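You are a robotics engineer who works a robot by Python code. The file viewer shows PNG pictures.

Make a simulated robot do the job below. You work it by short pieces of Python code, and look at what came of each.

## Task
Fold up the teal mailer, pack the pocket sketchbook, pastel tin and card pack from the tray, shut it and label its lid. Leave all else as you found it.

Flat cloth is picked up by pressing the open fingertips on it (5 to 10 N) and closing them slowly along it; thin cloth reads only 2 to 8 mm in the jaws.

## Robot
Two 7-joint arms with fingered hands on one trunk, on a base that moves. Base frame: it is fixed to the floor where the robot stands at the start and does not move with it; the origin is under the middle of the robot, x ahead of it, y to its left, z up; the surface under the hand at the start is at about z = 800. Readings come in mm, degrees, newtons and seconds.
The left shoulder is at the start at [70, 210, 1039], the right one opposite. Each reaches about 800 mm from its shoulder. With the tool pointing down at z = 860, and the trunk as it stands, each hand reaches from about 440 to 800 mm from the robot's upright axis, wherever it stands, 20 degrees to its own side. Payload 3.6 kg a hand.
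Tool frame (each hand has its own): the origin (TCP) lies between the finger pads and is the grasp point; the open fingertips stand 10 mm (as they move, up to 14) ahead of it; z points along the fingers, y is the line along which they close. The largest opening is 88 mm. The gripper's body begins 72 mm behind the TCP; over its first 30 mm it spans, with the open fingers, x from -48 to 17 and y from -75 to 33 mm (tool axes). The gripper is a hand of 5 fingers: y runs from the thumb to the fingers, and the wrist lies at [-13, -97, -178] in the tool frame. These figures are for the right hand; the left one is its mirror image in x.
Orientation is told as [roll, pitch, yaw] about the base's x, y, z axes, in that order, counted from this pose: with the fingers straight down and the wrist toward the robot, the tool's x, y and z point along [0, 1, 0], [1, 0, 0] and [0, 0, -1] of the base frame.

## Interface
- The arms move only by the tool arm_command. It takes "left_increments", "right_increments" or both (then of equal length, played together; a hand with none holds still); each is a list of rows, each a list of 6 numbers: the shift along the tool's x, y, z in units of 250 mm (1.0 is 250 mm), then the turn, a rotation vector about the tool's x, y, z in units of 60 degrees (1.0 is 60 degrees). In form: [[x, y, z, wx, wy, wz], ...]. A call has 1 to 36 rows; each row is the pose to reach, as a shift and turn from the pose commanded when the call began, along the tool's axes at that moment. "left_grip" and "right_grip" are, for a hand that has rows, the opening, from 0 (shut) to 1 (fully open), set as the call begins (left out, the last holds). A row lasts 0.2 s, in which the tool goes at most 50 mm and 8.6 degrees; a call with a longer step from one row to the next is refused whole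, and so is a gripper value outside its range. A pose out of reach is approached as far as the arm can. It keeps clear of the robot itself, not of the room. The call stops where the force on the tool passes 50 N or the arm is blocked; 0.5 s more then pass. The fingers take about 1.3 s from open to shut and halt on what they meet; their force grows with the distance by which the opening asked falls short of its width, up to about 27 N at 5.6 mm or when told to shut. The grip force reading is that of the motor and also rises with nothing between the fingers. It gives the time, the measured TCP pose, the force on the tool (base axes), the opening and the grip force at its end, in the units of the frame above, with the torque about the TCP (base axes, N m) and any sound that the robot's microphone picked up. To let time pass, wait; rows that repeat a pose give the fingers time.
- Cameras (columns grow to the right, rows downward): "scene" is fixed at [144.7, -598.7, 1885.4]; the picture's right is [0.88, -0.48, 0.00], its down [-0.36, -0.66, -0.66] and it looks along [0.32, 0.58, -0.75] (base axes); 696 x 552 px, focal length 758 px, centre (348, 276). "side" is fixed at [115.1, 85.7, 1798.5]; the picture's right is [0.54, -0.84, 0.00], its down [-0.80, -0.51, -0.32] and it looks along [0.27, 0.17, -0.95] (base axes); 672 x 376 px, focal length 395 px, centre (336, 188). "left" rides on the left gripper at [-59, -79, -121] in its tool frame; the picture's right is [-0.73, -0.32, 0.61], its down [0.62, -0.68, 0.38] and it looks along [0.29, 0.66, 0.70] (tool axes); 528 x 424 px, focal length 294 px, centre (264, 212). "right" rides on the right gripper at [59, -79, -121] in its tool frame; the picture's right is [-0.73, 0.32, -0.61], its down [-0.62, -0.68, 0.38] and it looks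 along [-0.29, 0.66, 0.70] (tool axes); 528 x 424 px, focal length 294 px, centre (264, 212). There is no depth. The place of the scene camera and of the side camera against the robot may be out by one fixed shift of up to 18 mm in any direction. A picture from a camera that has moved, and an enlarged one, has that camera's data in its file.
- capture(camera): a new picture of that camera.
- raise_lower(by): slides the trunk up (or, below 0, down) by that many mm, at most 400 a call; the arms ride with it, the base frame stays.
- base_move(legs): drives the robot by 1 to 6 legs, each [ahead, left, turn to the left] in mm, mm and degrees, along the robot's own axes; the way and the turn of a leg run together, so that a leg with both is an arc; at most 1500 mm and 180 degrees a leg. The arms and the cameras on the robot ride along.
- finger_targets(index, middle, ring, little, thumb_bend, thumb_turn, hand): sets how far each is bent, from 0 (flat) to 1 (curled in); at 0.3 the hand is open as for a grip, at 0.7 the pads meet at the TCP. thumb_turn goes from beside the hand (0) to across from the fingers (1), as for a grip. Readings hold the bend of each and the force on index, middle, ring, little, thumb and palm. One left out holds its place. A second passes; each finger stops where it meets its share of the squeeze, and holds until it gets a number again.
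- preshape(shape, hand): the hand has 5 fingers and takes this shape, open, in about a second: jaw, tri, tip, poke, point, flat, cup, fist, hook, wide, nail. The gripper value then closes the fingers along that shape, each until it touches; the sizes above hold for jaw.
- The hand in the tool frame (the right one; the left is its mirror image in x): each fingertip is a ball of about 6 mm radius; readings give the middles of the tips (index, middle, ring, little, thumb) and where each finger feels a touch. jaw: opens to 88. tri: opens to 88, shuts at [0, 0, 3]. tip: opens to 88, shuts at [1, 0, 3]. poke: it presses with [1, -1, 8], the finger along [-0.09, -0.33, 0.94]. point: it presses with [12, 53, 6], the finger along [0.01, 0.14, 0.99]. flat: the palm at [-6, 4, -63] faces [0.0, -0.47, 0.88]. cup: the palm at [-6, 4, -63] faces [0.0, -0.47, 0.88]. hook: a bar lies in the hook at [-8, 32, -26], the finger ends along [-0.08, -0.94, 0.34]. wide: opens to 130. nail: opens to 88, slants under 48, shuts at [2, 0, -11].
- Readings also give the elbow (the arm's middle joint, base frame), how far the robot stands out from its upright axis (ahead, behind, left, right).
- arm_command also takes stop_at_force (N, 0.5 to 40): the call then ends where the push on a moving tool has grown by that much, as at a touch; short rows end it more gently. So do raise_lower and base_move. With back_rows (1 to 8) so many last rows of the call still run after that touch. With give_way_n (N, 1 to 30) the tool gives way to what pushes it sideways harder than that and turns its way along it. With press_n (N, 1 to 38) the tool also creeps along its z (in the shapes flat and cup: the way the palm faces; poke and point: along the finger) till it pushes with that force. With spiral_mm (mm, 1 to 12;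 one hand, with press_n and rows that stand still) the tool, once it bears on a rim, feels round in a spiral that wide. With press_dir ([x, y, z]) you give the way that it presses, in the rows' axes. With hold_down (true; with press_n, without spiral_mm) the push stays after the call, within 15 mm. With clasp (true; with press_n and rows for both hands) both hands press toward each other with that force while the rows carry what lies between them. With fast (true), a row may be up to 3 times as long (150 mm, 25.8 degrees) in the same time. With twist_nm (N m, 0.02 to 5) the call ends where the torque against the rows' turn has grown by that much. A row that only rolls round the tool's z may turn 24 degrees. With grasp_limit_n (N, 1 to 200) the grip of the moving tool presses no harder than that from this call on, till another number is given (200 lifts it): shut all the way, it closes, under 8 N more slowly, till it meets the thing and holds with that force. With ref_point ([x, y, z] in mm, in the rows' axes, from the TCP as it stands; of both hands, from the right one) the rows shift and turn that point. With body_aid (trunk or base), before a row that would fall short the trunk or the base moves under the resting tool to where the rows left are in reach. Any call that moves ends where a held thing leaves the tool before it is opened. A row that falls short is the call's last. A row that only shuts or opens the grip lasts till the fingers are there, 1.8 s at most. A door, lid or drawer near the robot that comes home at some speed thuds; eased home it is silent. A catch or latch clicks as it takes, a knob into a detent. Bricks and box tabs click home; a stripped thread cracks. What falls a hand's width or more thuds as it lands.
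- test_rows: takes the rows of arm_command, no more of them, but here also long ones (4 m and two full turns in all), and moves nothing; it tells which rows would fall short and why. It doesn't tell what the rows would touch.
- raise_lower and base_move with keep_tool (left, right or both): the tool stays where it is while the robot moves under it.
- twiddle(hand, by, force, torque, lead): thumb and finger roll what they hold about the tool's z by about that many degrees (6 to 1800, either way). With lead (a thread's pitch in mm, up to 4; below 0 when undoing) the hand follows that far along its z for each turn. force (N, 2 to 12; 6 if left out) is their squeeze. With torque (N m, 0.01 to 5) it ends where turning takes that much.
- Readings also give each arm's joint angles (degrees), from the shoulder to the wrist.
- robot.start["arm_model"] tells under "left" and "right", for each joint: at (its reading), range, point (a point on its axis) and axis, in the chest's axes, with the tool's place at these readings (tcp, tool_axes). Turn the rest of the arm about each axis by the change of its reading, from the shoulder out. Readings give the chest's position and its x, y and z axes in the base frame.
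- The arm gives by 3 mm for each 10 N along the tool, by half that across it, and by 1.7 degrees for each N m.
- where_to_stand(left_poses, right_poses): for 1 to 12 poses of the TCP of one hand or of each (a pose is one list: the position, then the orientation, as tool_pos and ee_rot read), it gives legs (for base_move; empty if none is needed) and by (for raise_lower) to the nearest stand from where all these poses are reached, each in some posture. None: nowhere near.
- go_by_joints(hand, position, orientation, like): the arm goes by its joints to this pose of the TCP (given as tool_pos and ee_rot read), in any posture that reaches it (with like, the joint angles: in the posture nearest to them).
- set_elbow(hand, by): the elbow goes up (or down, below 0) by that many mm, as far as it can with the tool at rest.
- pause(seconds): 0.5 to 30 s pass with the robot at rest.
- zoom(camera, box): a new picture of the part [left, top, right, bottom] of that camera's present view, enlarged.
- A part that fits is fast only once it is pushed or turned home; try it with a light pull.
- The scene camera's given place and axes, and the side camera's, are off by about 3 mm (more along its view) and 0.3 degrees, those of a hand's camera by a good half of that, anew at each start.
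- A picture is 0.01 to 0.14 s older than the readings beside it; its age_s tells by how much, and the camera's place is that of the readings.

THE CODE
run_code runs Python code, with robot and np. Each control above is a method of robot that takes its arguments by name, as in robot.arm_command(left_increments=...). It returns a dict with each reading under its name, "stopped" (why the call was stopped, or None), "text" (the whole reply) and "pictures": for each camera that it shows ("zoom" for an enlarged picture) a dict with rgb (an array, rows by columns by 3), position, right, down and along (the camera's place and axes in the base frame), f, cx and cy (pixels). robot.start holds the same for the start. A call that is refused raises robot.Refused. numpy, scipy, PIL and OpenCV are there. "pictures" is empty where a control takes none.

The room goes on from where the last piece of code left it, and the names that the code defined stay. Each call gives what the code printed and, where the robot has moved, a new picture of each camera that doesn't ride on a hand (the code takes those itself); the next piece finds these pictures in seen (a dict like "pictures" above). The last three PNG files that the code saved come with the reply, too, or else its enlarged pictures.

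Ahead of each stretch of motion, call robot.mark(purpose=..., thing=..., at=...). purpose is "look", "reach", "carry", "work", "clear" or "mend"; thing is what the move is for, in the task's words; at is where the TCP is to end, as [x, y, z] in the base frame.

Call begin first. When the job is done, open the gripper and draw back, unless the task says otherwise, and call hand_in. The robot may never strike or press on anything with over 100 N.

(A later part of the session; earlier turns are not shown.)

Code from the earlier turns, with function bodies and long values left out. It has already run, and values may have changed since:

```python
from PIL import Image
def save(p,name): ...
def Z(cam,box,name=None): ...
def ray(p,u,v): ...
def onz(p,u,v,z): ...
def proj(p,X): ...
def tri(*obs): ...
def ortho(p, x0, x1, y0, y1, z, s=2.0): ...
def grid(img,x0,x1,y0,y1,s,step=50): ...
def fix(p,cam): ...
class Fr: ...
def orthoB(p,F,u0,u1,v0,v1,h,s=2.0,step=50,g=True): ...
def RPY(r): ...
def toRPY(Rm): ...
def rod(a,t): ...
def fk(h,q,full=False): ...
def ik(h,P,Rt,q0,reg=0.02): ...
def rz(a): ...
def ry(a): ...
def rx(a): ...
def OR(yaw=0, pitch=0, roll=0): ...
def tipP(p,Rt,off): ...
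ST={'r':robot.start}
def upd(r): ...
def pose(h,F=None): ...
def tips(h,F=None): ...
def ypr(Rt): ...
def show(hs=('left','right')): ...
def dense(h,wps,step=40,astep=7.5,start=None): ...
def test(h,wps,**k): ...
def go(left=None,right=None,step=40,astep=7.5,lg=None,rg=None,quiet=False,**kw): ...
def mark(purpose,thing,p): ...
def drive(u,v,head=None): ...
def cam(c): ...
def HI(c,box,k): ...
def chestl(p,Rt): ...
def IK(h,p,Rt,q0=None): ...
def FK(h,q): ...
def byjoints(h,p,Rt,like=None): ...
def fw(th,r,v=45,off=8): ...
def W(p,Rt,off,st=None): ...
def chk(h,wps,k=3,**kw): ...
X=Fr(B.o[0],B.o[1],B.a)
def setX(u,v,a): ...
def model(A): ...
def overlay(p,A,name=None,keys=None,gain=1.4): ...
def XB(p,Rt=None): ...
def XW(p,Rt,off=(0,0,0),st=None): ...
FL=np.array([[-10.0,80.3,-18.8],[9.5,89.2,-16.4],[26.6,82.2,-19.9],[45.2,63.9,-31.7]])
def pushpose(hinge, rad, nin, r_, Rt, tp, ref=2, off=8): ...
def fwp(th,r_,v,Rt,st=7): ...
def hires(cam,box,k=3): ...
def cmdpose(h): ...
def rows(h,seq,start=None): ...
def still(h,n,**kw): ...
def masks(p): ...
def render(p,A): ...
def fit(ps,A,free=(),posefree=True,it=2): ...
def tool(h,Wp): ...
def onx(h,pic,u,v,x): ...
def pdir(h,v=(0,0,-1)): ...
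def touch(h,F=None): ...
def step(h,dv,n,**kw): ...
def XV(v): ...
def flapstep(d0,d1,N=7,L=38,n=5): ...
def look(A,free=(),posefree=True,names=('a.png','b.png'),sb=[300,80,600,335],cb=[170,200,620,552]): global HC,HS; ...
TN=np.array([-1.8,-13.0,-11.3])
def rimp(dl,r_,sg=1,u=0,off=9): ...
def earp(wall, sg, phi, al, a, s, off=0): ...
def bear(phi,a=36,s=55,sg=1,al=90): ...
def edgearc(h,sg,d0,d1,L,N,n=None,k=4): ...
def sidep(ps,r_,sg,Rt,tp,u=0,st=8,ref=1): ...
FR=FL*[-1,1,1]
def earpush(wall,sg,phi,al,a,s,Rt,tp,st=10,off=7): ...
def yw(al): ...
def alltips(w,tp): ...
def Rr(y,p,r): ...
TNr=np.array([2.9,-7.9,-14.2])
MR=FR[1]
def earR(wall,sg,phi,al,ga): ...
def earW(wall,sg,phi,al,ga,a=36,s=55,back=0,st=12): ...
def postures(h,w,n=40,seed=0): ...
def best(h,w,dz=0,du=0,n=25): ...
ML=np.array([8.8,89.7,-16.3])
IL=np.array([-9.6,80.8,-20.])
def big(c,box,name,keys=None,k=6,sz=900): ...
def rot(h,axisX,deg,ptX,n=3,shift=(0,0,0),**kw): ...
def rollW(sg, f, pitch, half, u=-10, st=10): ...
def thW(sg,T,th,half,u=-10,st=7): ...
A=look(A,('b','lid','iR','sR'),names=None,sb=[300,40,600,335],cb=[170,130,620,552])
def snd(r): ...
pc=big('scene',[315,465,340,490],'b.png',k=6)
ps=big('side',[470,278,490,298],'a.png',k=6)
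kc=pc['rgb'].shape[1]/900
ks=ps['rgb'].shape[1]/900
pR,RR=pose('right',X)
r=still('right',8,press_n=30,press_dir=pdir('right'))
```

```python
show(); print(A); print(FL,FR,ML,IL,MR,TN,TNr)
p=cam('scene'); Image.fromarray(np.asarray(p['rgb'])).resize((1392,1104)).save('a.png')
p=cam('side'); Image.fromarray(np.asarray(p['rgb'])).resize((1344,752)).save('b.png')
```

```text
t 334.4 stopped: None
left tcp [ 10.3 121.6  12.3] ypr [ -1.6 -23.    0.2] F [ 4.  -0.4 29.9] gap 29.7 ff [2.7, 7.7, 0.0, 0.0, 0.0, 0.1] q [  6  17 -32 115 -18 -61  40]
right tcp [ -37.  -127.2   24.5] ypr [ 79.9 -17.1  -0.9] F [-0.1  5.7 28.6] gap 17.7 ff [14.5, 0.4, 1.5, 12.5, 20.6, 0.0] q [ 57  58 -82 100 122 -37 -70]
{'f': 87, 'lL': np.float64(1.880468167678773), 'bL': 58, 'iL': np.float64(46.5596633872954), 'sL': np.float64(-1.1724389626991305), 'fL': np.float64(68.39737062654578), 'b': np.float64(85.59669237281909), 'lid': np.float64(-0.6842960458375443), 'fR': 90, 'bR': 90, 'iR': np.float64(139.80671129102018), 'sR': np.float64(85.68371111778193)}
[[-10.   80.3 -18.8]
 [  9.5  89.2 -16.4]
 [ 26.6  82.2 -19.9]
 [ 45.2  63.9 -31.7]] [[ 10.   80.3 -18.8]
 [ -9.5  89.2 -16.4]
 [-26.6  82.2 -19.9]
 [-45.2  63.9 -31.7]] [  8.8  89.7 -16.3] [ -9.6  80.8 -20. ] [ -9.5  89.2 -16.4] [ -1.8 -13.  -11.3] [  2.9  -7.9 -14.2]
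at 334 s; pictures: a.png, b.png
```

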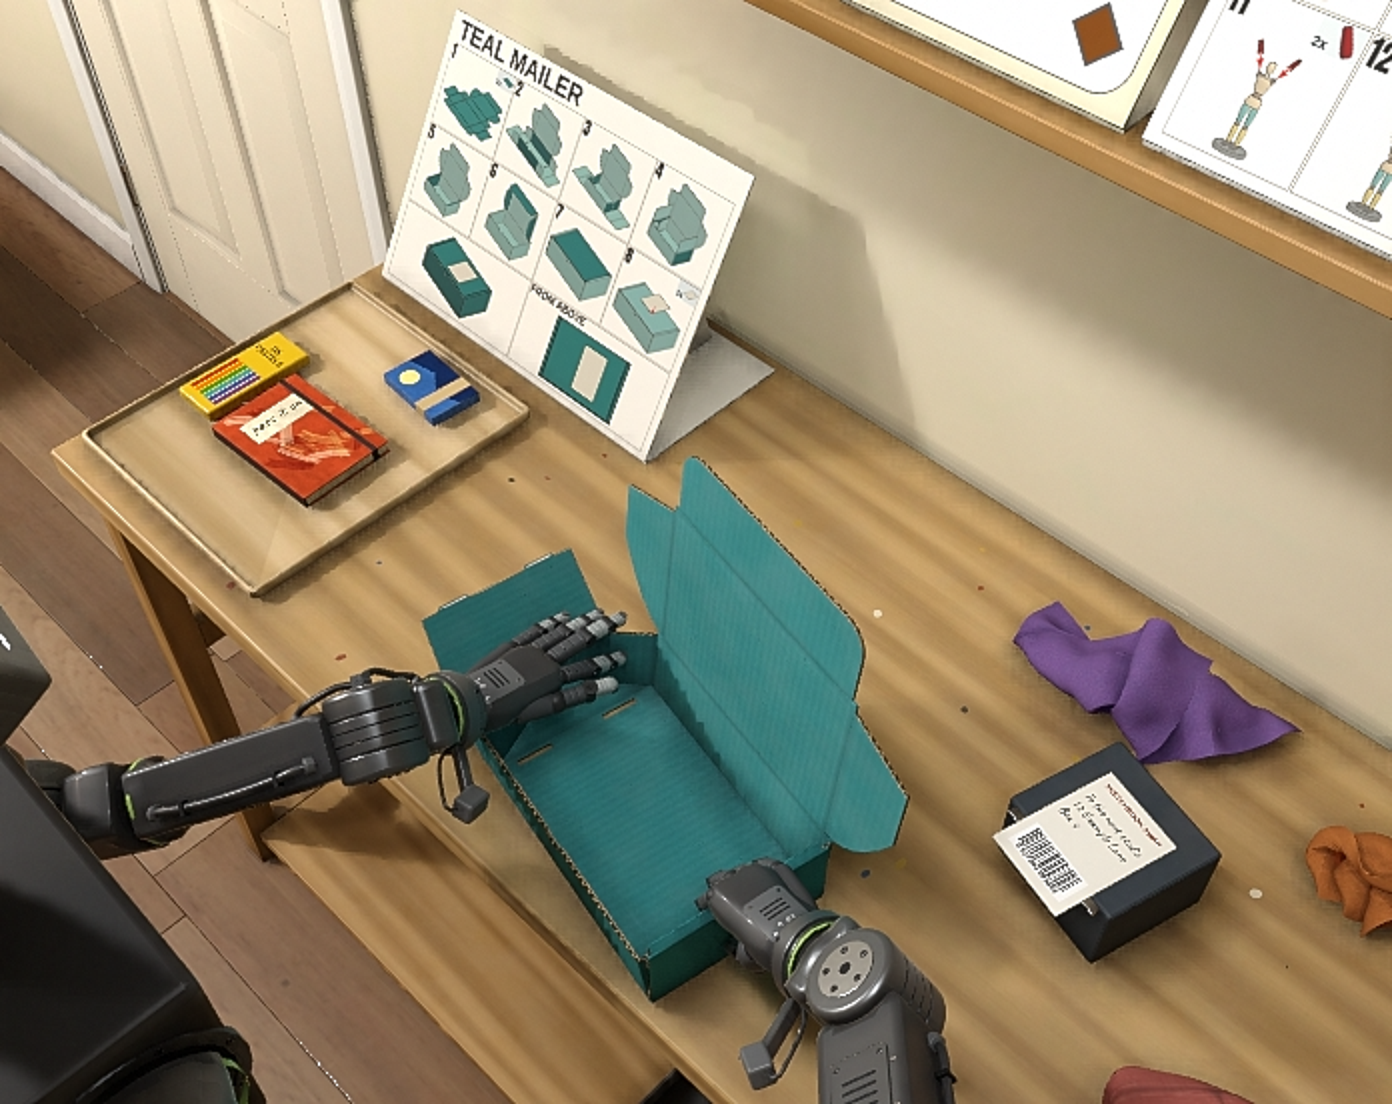

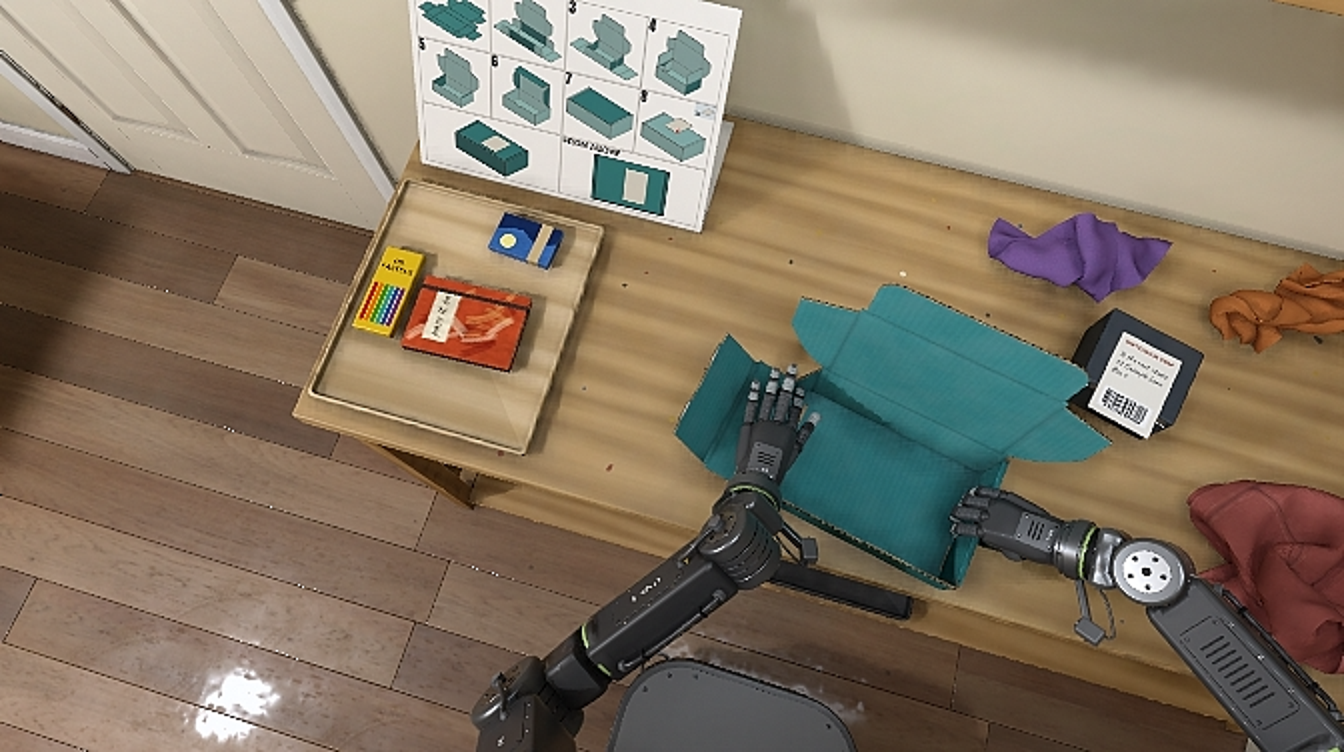

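```python
P0s=big('side',[440,215,530,305],'a.png',sz=1000)
p=cam('left'); P0l=p; Image.fromarray(np.asarray(p['rgb'])).resize((1056,848)).save('b.png')
p=cam('right'); P0r=p; Image.fromarray(np.asarray(p['rgb'])).resize((1056,848)).save('c.png')
print(tips('right',X).round(1), touch('right'))
print(ST['r']['text'])
```

```text
[[ -14.1 -111.3   25. ]
 [  -0.9 -110.2   26.2]
 [  13.9 -111.    28.2]
 [  26.1 -103.4   41.7]
 [ -10.2 -127.7   23.2]] [[-18.8, -116.9, 76.6], [0.2, -115.4, 27.2], [14.3, -116.2, 28.9], [30.3, -115.3, 76.7], [-10.2, -123.9, 23.3]]
clock: 334.4
left_tool_pos: [400.8, 109.9, 812.3]
left_ee_rot: [0.2, -23.0, 14.1]
left_wrist_force: [4.0, 0.7, 29.9]
left_mean force: [2.25, 0.65, 28.58]
left_still pressing with: 30
left_wrist_torque: [-0.29, 1.4, -0.1]
left_finger_gap: 29.7
left_finger_force: 5.2
left_shape: fingers
left_bend: [0.1, 0.0, 0.0, 0.0, 0.32, 0.0]
left_finger forces: [2.7, 7.7, 0.0, 0.0, 0.0, 0.1]
left_fingertips: [[-9.2, 69.7, -10.0], [9.5, 95.0, -24.1], [26.7, 84.4, -23.1], [47.3, 63.6, -30.4], [-33.1, 48.4, -39.2]]
left_touch: [[-5.8, 77.5, -8.7], [7.9, 79.2, -31.9], -, -, -]
left_joint angles: [5.6, 17.4, -31.8, 115.0, -17.6, -61.0, 39.9]
left_elbow: [-17.6, 181.0, 864.1]
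right_tool_pos: [422.6, -142.4, 824.5]
right_ee_rot: [-0.9, -17.1, 95.6]
right_wrist_force: [-1.6, 5.5, 28.6]
right_mean force: [-1.73, 3.93, 26.8]
right_wrist_torque: [-1.07, -0.25, 0.38]
right_finger_gap: 17.7
right_finger_force: 15.7
right_shape: jaw
right_bend: [0.68, 0.66, 0.66, 0.58, 0.63, 1.0]
right_finger forces: [14.5, 0.4, 1.5, 12.5, 20.6, 0.0]
right_fingertips: [[5.0, 10.6, 2.7], [-8.2, 11.7, 2.0], [-23.0, 11.3, 0.0], [-35.5, 22.4, -10.6], [1.4, -5.7, -0.4]]
right_touch: [[9.0, 20.5, -48.4], [-9.2, 7.1, -0.5], [-23.3, 6.6, -2.2], [-40.1, 21.2, -47.5], [1.3, -2.0, 0.6]]
right_joint angles: [56.9, 58.5, -82.4, 99.6, 121.7, -36.8, -70.1]
right_elbow: [284.2, -505.4, 1062.6]
right joints allow a turn about the tool's z of: [20.0, -140.0]
trunk travel left (down, up): [-695.0, 245.0]
robot x, y, heading: [-54.4, -130.0, 16.1]
stands out: [593.0, 267.0, 357.0, 525.0]
chest position: [-61.7, -130.3, 1158.8]
chest axes: [[0.9619, 0.2732, 0.0037], [-0.2732, 0.962, -0.0005], [-0.0037, -0.0005, 1.0]]
at 334 s; pictures: a.png, b.png, c.png
```

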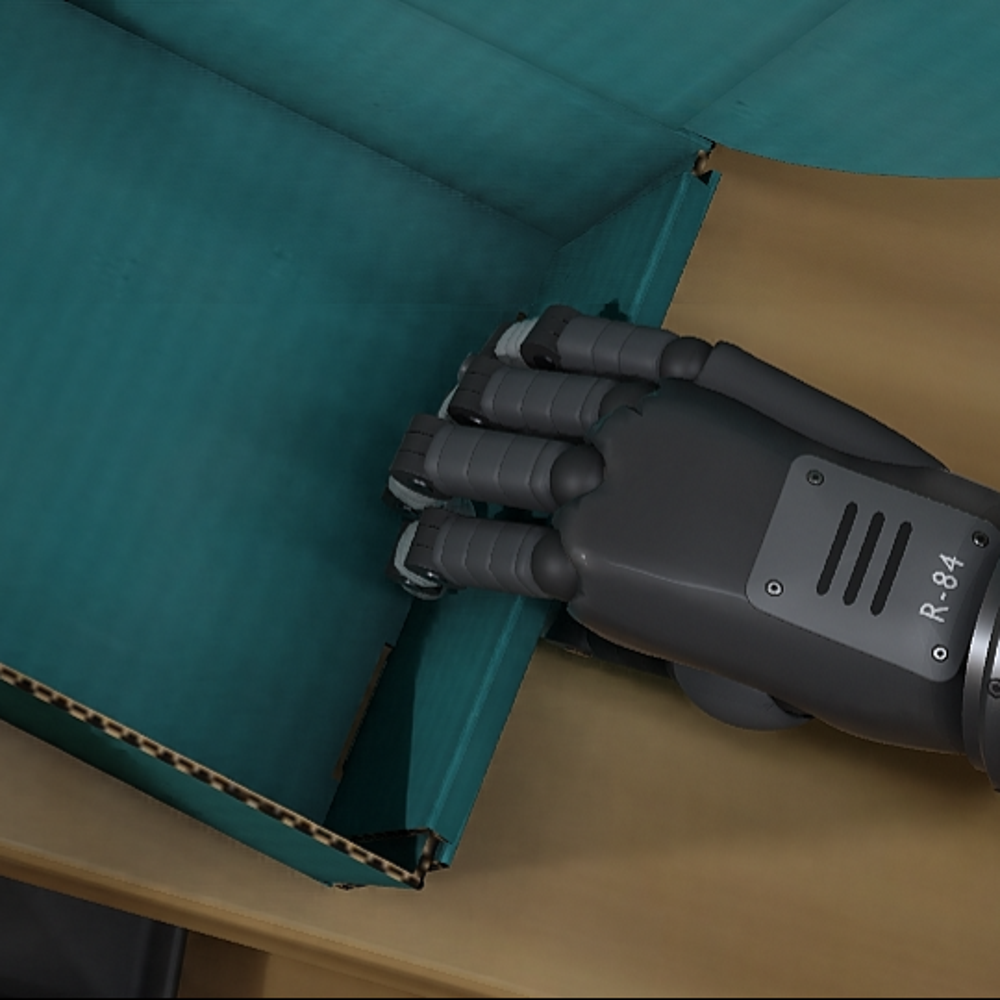

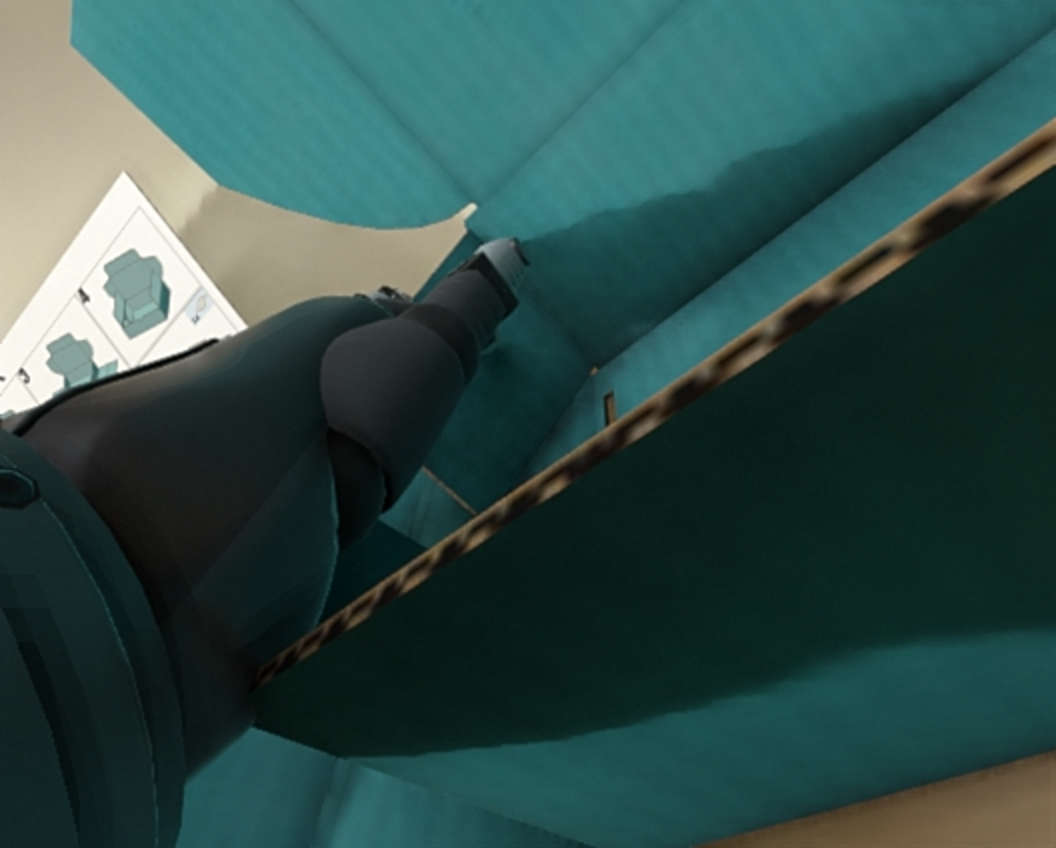

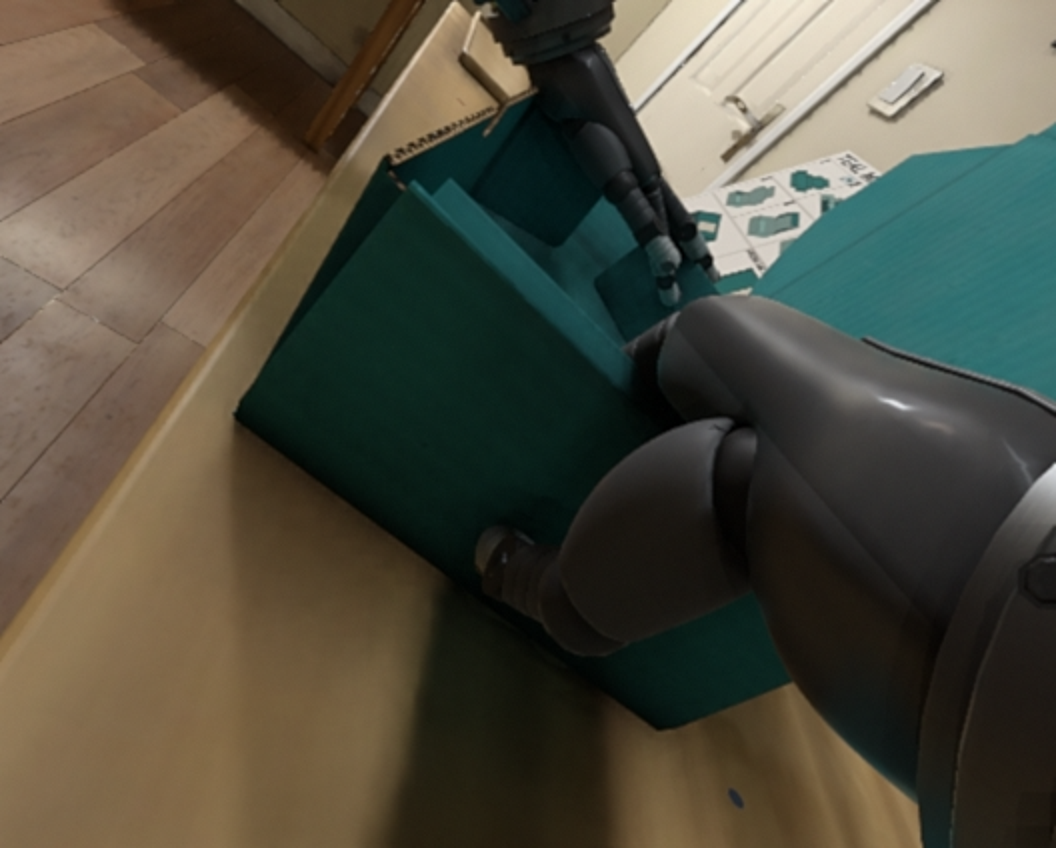

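```python
p,Rt=pose('right'); mark('clear','teal mailer right wall',p+[0,0,6])
r=step('right',(0,0,6),4,right_grip=0.42); snd(r)
print(tips('right',X).round(1), touch('right'))
P1s=big('side',[440,215,530,305],'a.png',sz=1000)
p=cam('right'); Image.fromarray(np.asarray(p['rgb'])).resize((1056,848)).save('c.png')
```

```text
t 335.9 stopped: None
right tcp [ -35.2 -126.8   22.8] ypr [ 79.7 -18.5  -0.8] F [2.  5.7 8.9] gap 38.6 ff [0.1, 0.5, 0.4, 8.7, 0.0, 0.1] q [ 55  59 -81  99 123 -36 -72]
SOUND: []
[[ -12.1  -95.1   28.8]
 [   1.6  -95.9   28. ]
 [  15.4  -96.6   31.5]
 [  28.3  -92.9   43.6]
 [  -7.1 -144.7   11.7]] [None, [2.2, -102.0, 26.7], [15.5, -102.5, 29.6], [31.8, -117.3, 77.5], None]
at 336 s; pictures: scene, side, a.png, c.png
```

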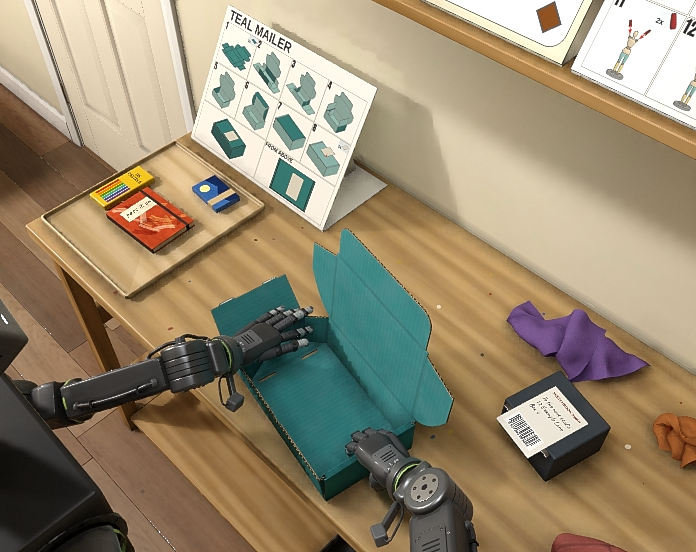

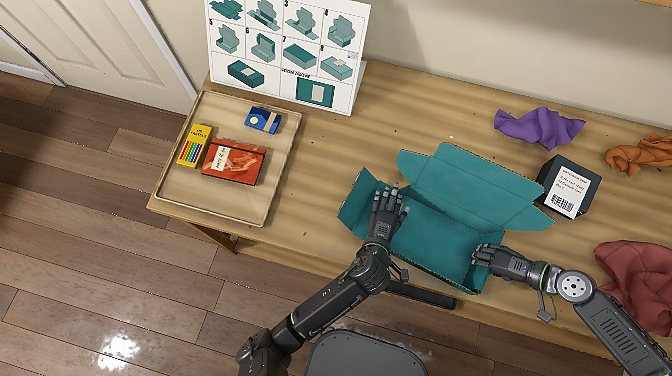

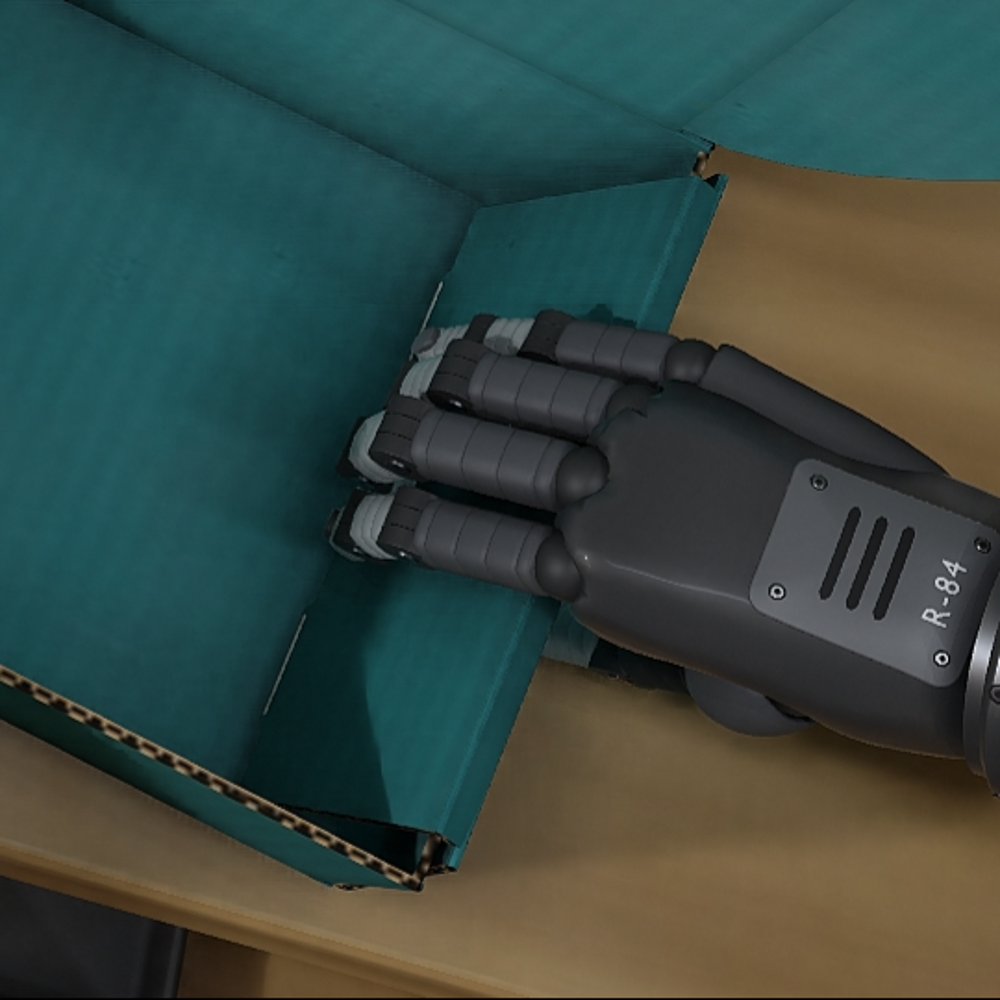

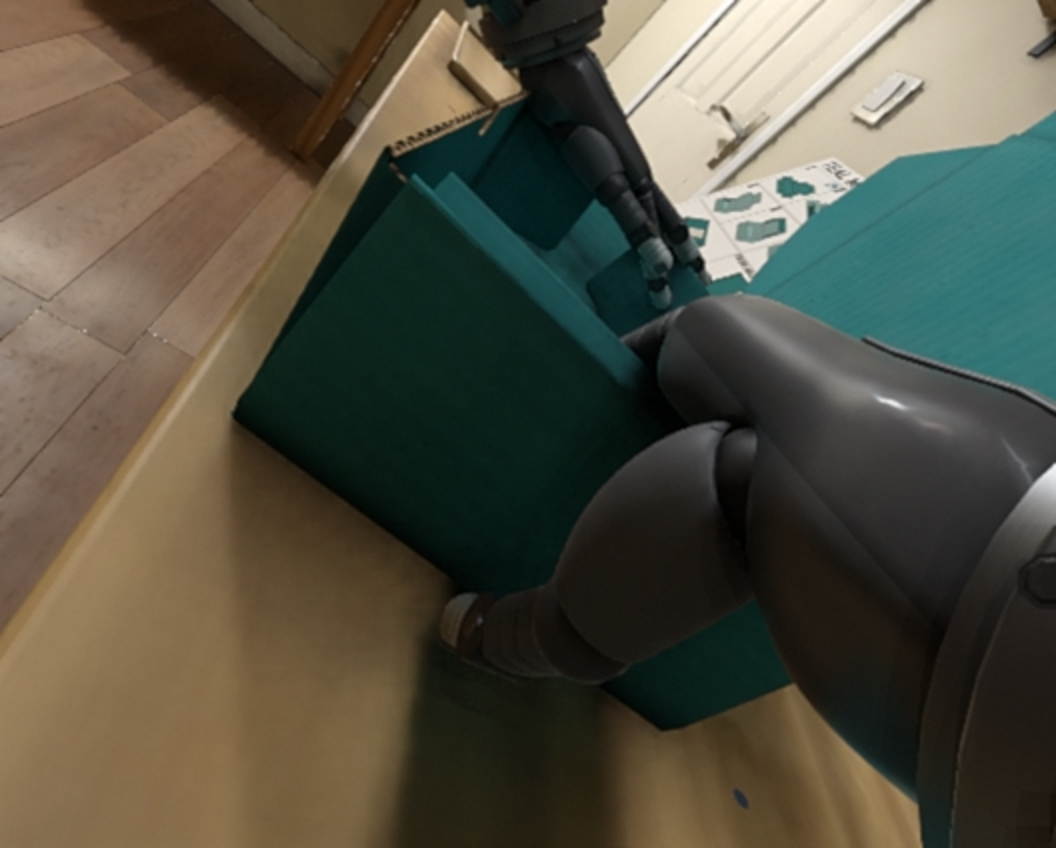

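```python
Q1=big('right',[175,60,255,140],'a.png',sz=1000)
Q2=big('side',[462,278,492,302],'b.png',sz=1000)
Q3=big('scene',[300,455,350,505],'c.png',sz=1000)
print([q['rgb'].shape for q in (Q1,Q2,Q3)])
print(X.l(Q1['position']).round(1))
```

```text
[(480, 480, 3), (144, 180, 3), (300, 300, 3)]
[ -67.  -233.7  112.5]
at 336 s; pictures: a.png, b.png, c.png
```

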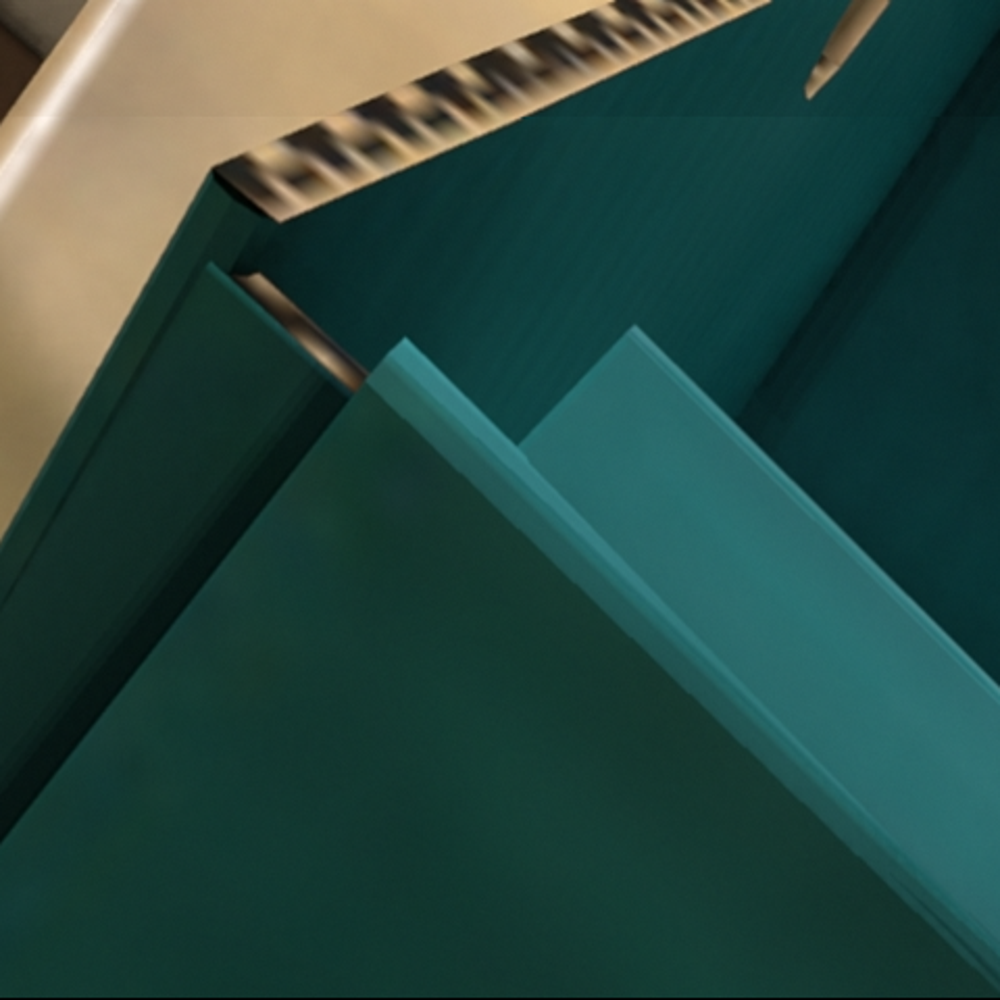

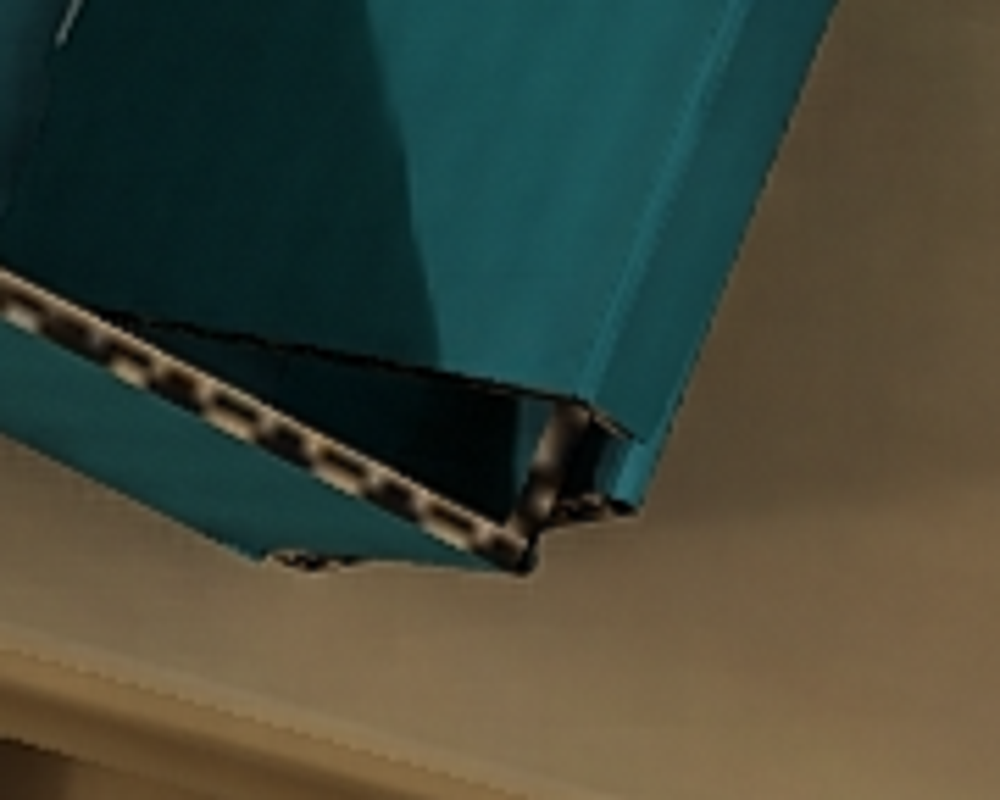

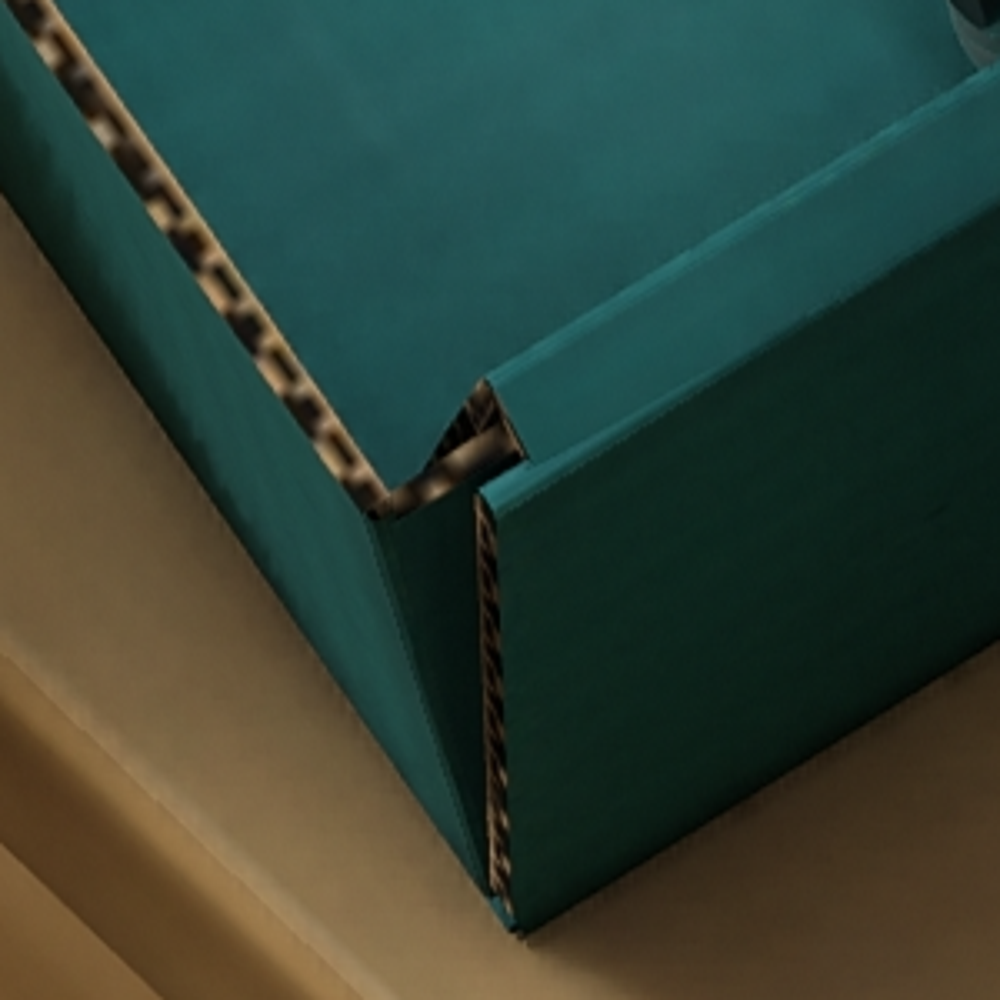

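```python
def S(p,x,y,sz=1000): k=p['rgb'].shape[1]/sz; return (p,x*k,y*k)
def T3(name,*o):
    x,e=tri(*o); print(name,X.l(x).round(1),np.round(e,1)); return X.l(x)
T3('front top',S(Q1,215,168),S(Q2,525,572),S(Q3,368,515))
T3('ear root top',S(Q1,208,262),S(Q3,385,520))
T3('outer shoulder',S(Q1,367,380),S(Q2,640,510),S(Q3,497,520))
T3('outer peak',S(Q1,405,338),S(Q2,612,500),S(Q3,480,490))
T3('h2',S(Q1,635,325),S(Q2,585,400),S(Q3,485,378))
T3('bottom',S(Q2,315,568),S(Q3,520,935))
Q4=big('side',[492,218,522,242],'b.png',sz=1000)
Q5=big('scene',[385,400,435,450],'c.png',sz=1000)
```

```text
front top [ -88.  -121.8   75. ] [1.7 0.9 1.1]
ear root top [ -86.2 -122.7   73.6] [1.3 1.3]
outer shoulder [ -80.6 -127.2   75.4] [1.6 1.  1.2]
outer peak [ -80.8 -125.1   76.4] [1.7 1.2 1.1]
h2 [ -76.6 -119.9   80.1] [1.6 0.9 0.9]
bottom [ -80.3 -127.4    3.9] [0.2 0.2]
at 336 s; pictures: b.png, c.png
```

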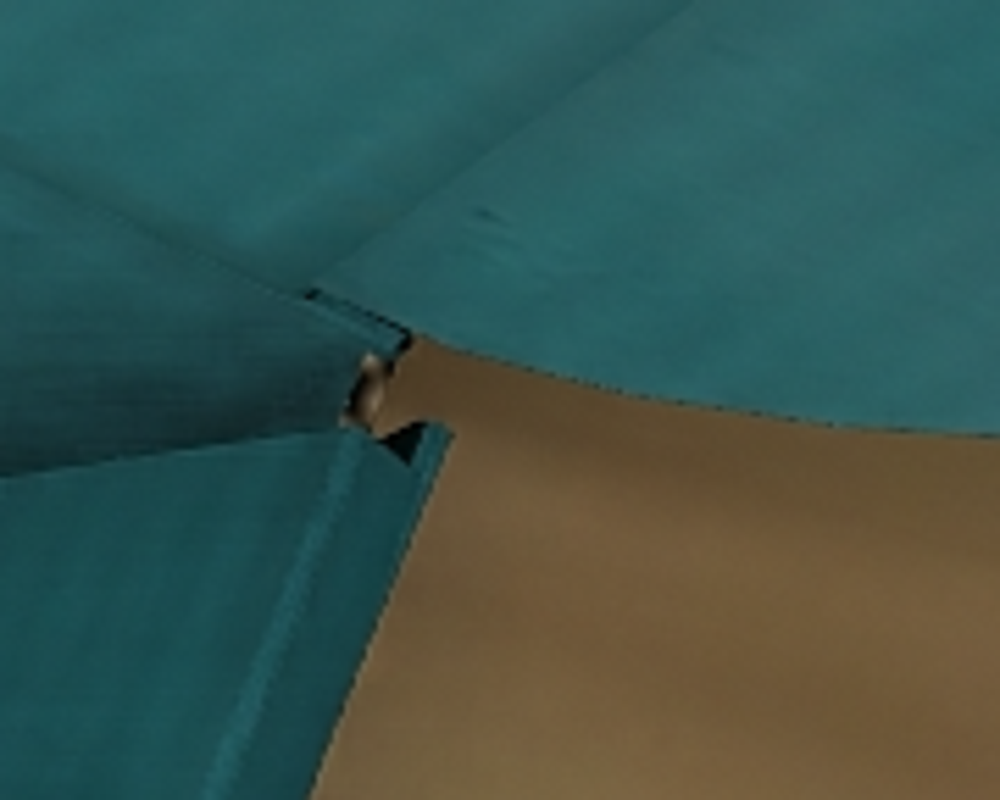

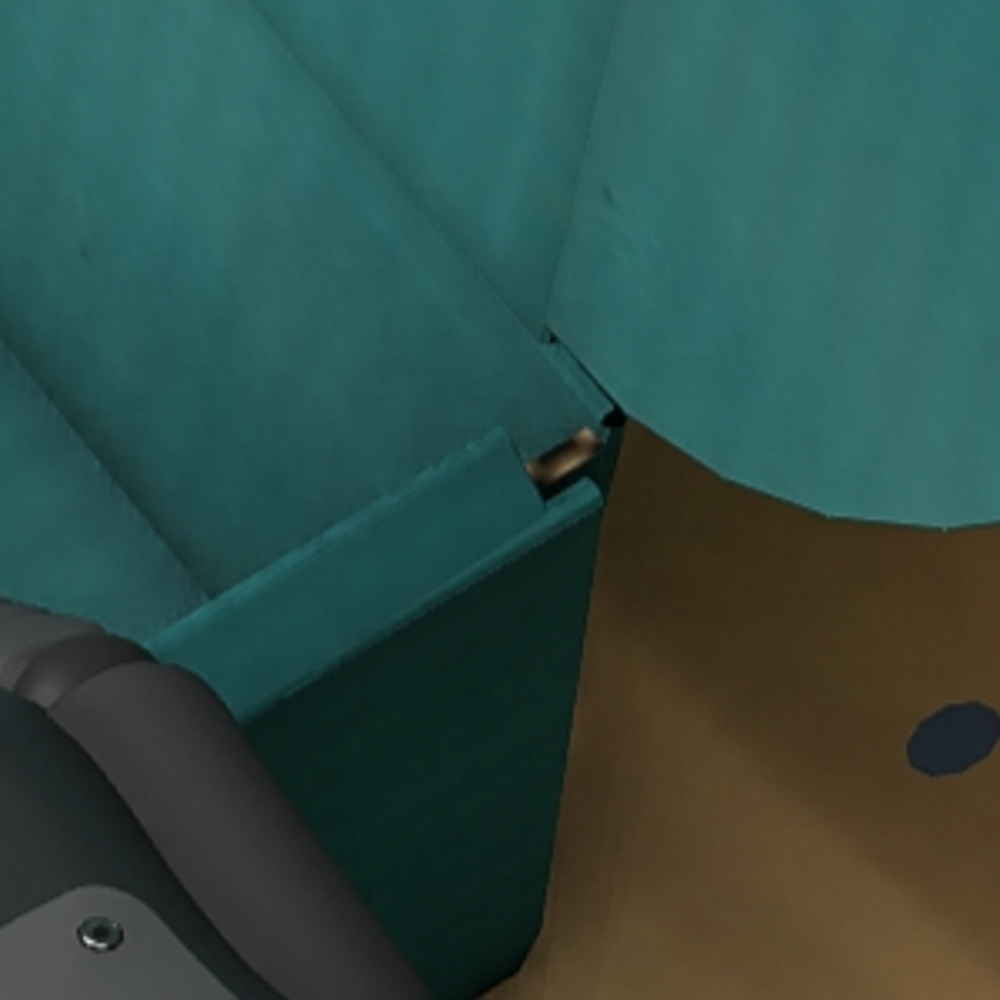

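```python
print(pose('left',X)[0].round(1),np.round(ypr(pose('left',X)[1]),1)); print(tips('left',X).round(1)); print(touch('left'))
T3('back top',S(Q4,408,338),S(Q5,622,415)); T3('back outer peak',S(Q4,430,422),S(Q5,587,477)); T3('back h2',S(Q4,362,428),S(Q5,502,427))
Q6=big('side',[350,165,430,265],'a.png',sz=900)
Q7=big('scene',[215,285,345,395],'b.png',sz=1100)
```

```text
[ -9.9 131.1  12.3] [  9.5 -23.    0.2]
[[ 51.7 132.5  48.4]
 [ 64.7 152.1  71.6]
 [ 50.9 168.2  58.5]
 [ 28.3 185.3  65.3]
 [ 24.5 103.1  67.2]]
[[57.1, 136.0, 50.8], [48.2, 148.8, 72.8], [30.7, 161.5, 64.7], None, None]
back top [  86.5 -121.    74.3] [0.3 0.3]
back outer peak [  80.8 -124.2   75.3] [0.1 0.1]
back h2 [  76.5 -119.    79.3] [0.1 0.1]
at 336 s; pictures: a.png, b.png
```

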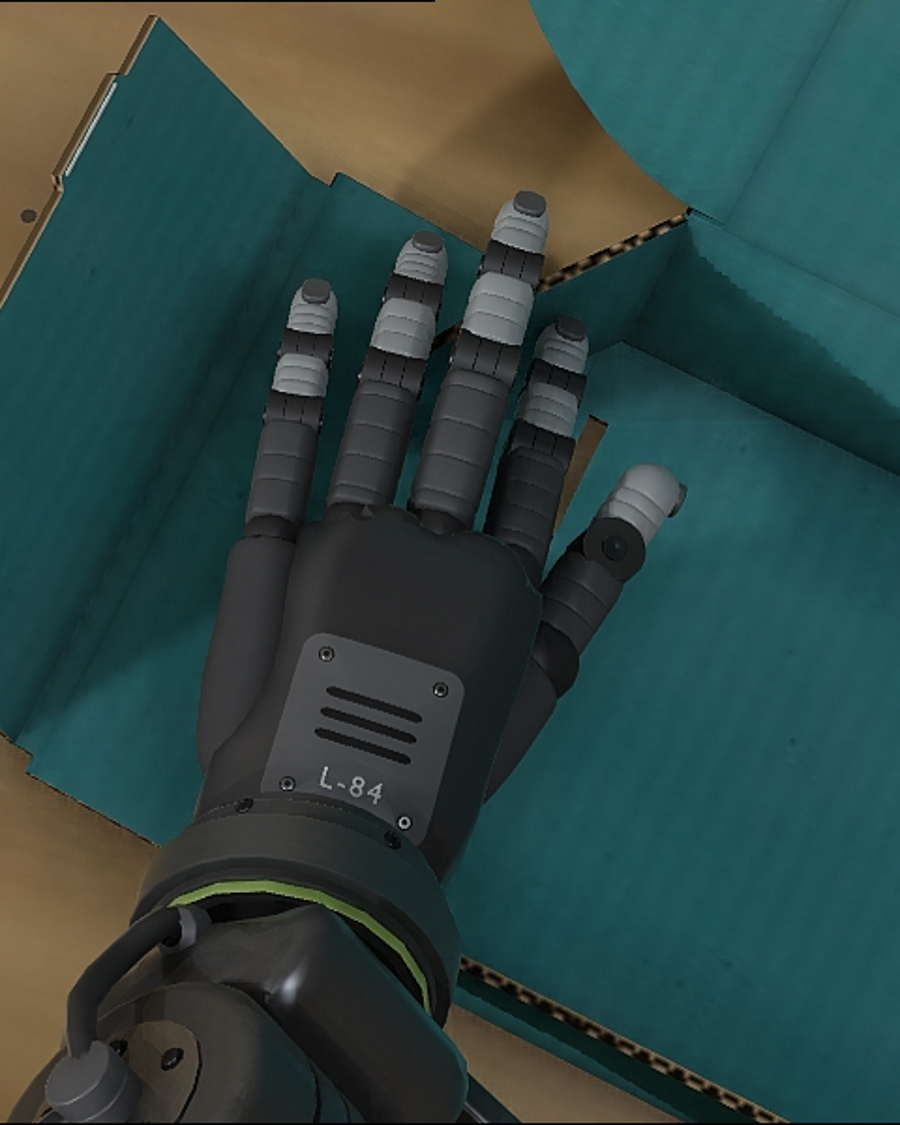

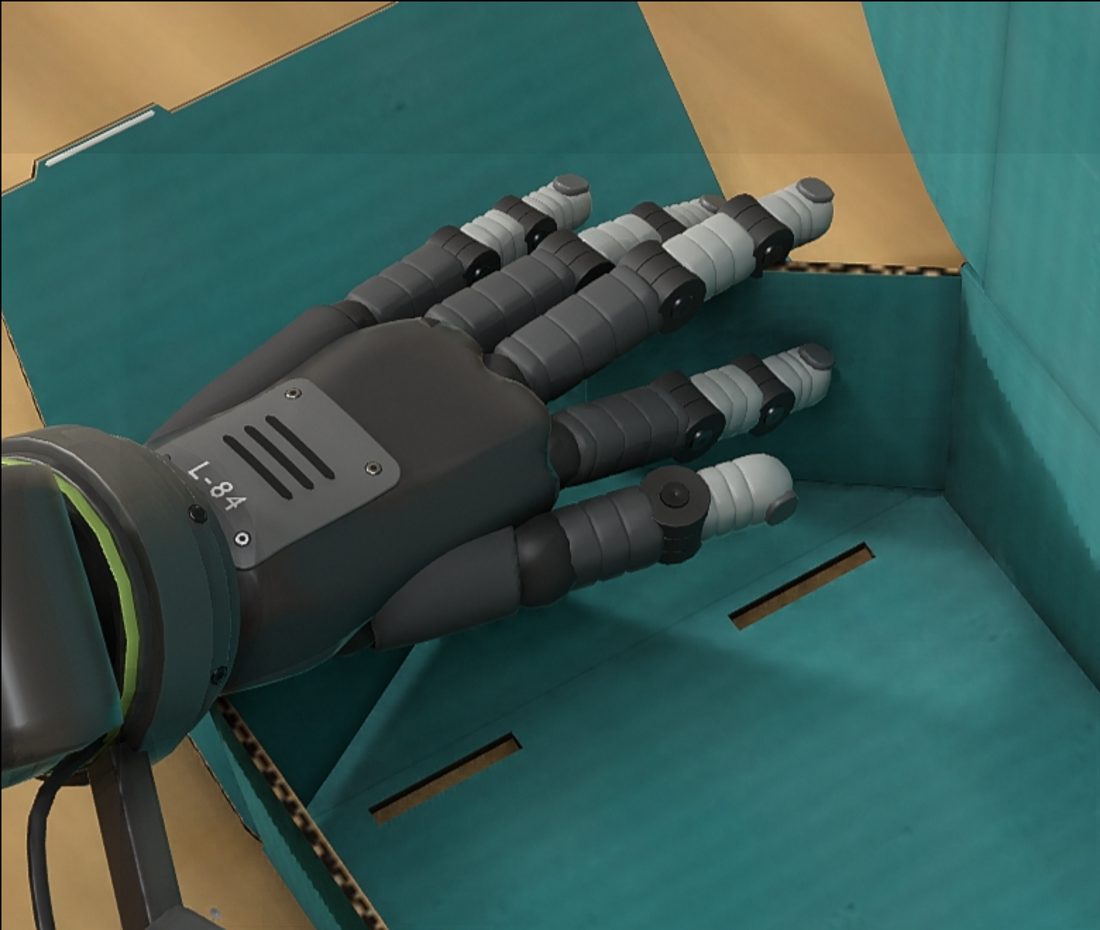

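```python
p,Rt=pose('left'); mark('mend','teal mailer front and back walls',p+XV([6,5,0]))
step('right',(0,0,3),1)
r=rot('left',(0,0,1),3.8,(-87,118,75),n=4,shift=(6,0,0),press_n=30,hold_down=True,press_dir=pdir('left')); snd(r)
print(pose('left',X)[0].round(1),tips('left',X).round(1),touch('left')); print(tips('right',X).round(1),touch('right'))
def rimpics():
    global Q1,Q2,Q3,Q4,Q5
    Q2=big('side',[462,278,492,302],'t2.png',sz=500); Q3=big('scene',[300,455,350,505],'t3.png',sz=500)
    Q4=big('side',[492,218,522,242],'t4.png',sz=500); Q5=big('scene',[385,400,435,450],'t5.png',sz=500)
    im=Image.new('RGB',(1000,900))
    for n,xy in (('t2',(0,0)),('t4',(500,0)),('t3',(0,400)),('t5',(500,400))): im.paste(Image.open(n+'.png'),xy)
    im.save('a.png')
rimpics()
Q7=big('scene',[215,285,345,395],'b.png',sz=900)
import os
for n in ('t2','t3','t4','t5'): os.remove(n+'.png')
```

```text
t 336.8 stopped: None
right tcp [ -36.2 -126.3   24.3] ypr [ 79.5 -18.4  -0.5] F [1.5 5.1 4.6] gap 35.6 ff [0.3, 1.0, 0.0, 5.8, 0.1, 0.0] q [ 56  59 -81 100 123 -36 -72]
t 338.3 stopped: None
left tcp [ 15.7 124.2  13.3] ypr [  1.3 -23.8   0.1] F [-6.7  0.8 31.4] gap 28.4 ff [10.8, 5.5, 4.3, 0.0, 0.1, 0.0] q [  5  16 -31 114 -21 -62  41]
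SOUND: []
[ -5.6 134.7  13.3] [[ 54.4 136.4  47.4]
 [ 68.  160.5  71.4]
 [ 53.  175.4  61.2]
 [ 29.1 190.7  66.9]
 [ 29.3 108.5  68.6]] [[60.6, 141.4, 49.8], [51.9, 155.0, 71.8], [38.4, 168.5, 65.7], None, None]
[[ -13.9  -97.    30.1]
 [  -0.4  -97.1   29.5]
 [  13.9  -97.9   32.6]
 [  26.7  -94.8   43.9]
 [  -8.6 -144.7   13.3]] [[-13.9, -101.6, 28.3], [-0.0, -103.2, 28.4], None, [31.4, -118.1, 78.6], None]
at 338 s; pictures: scene, side, a.png, b.png
```

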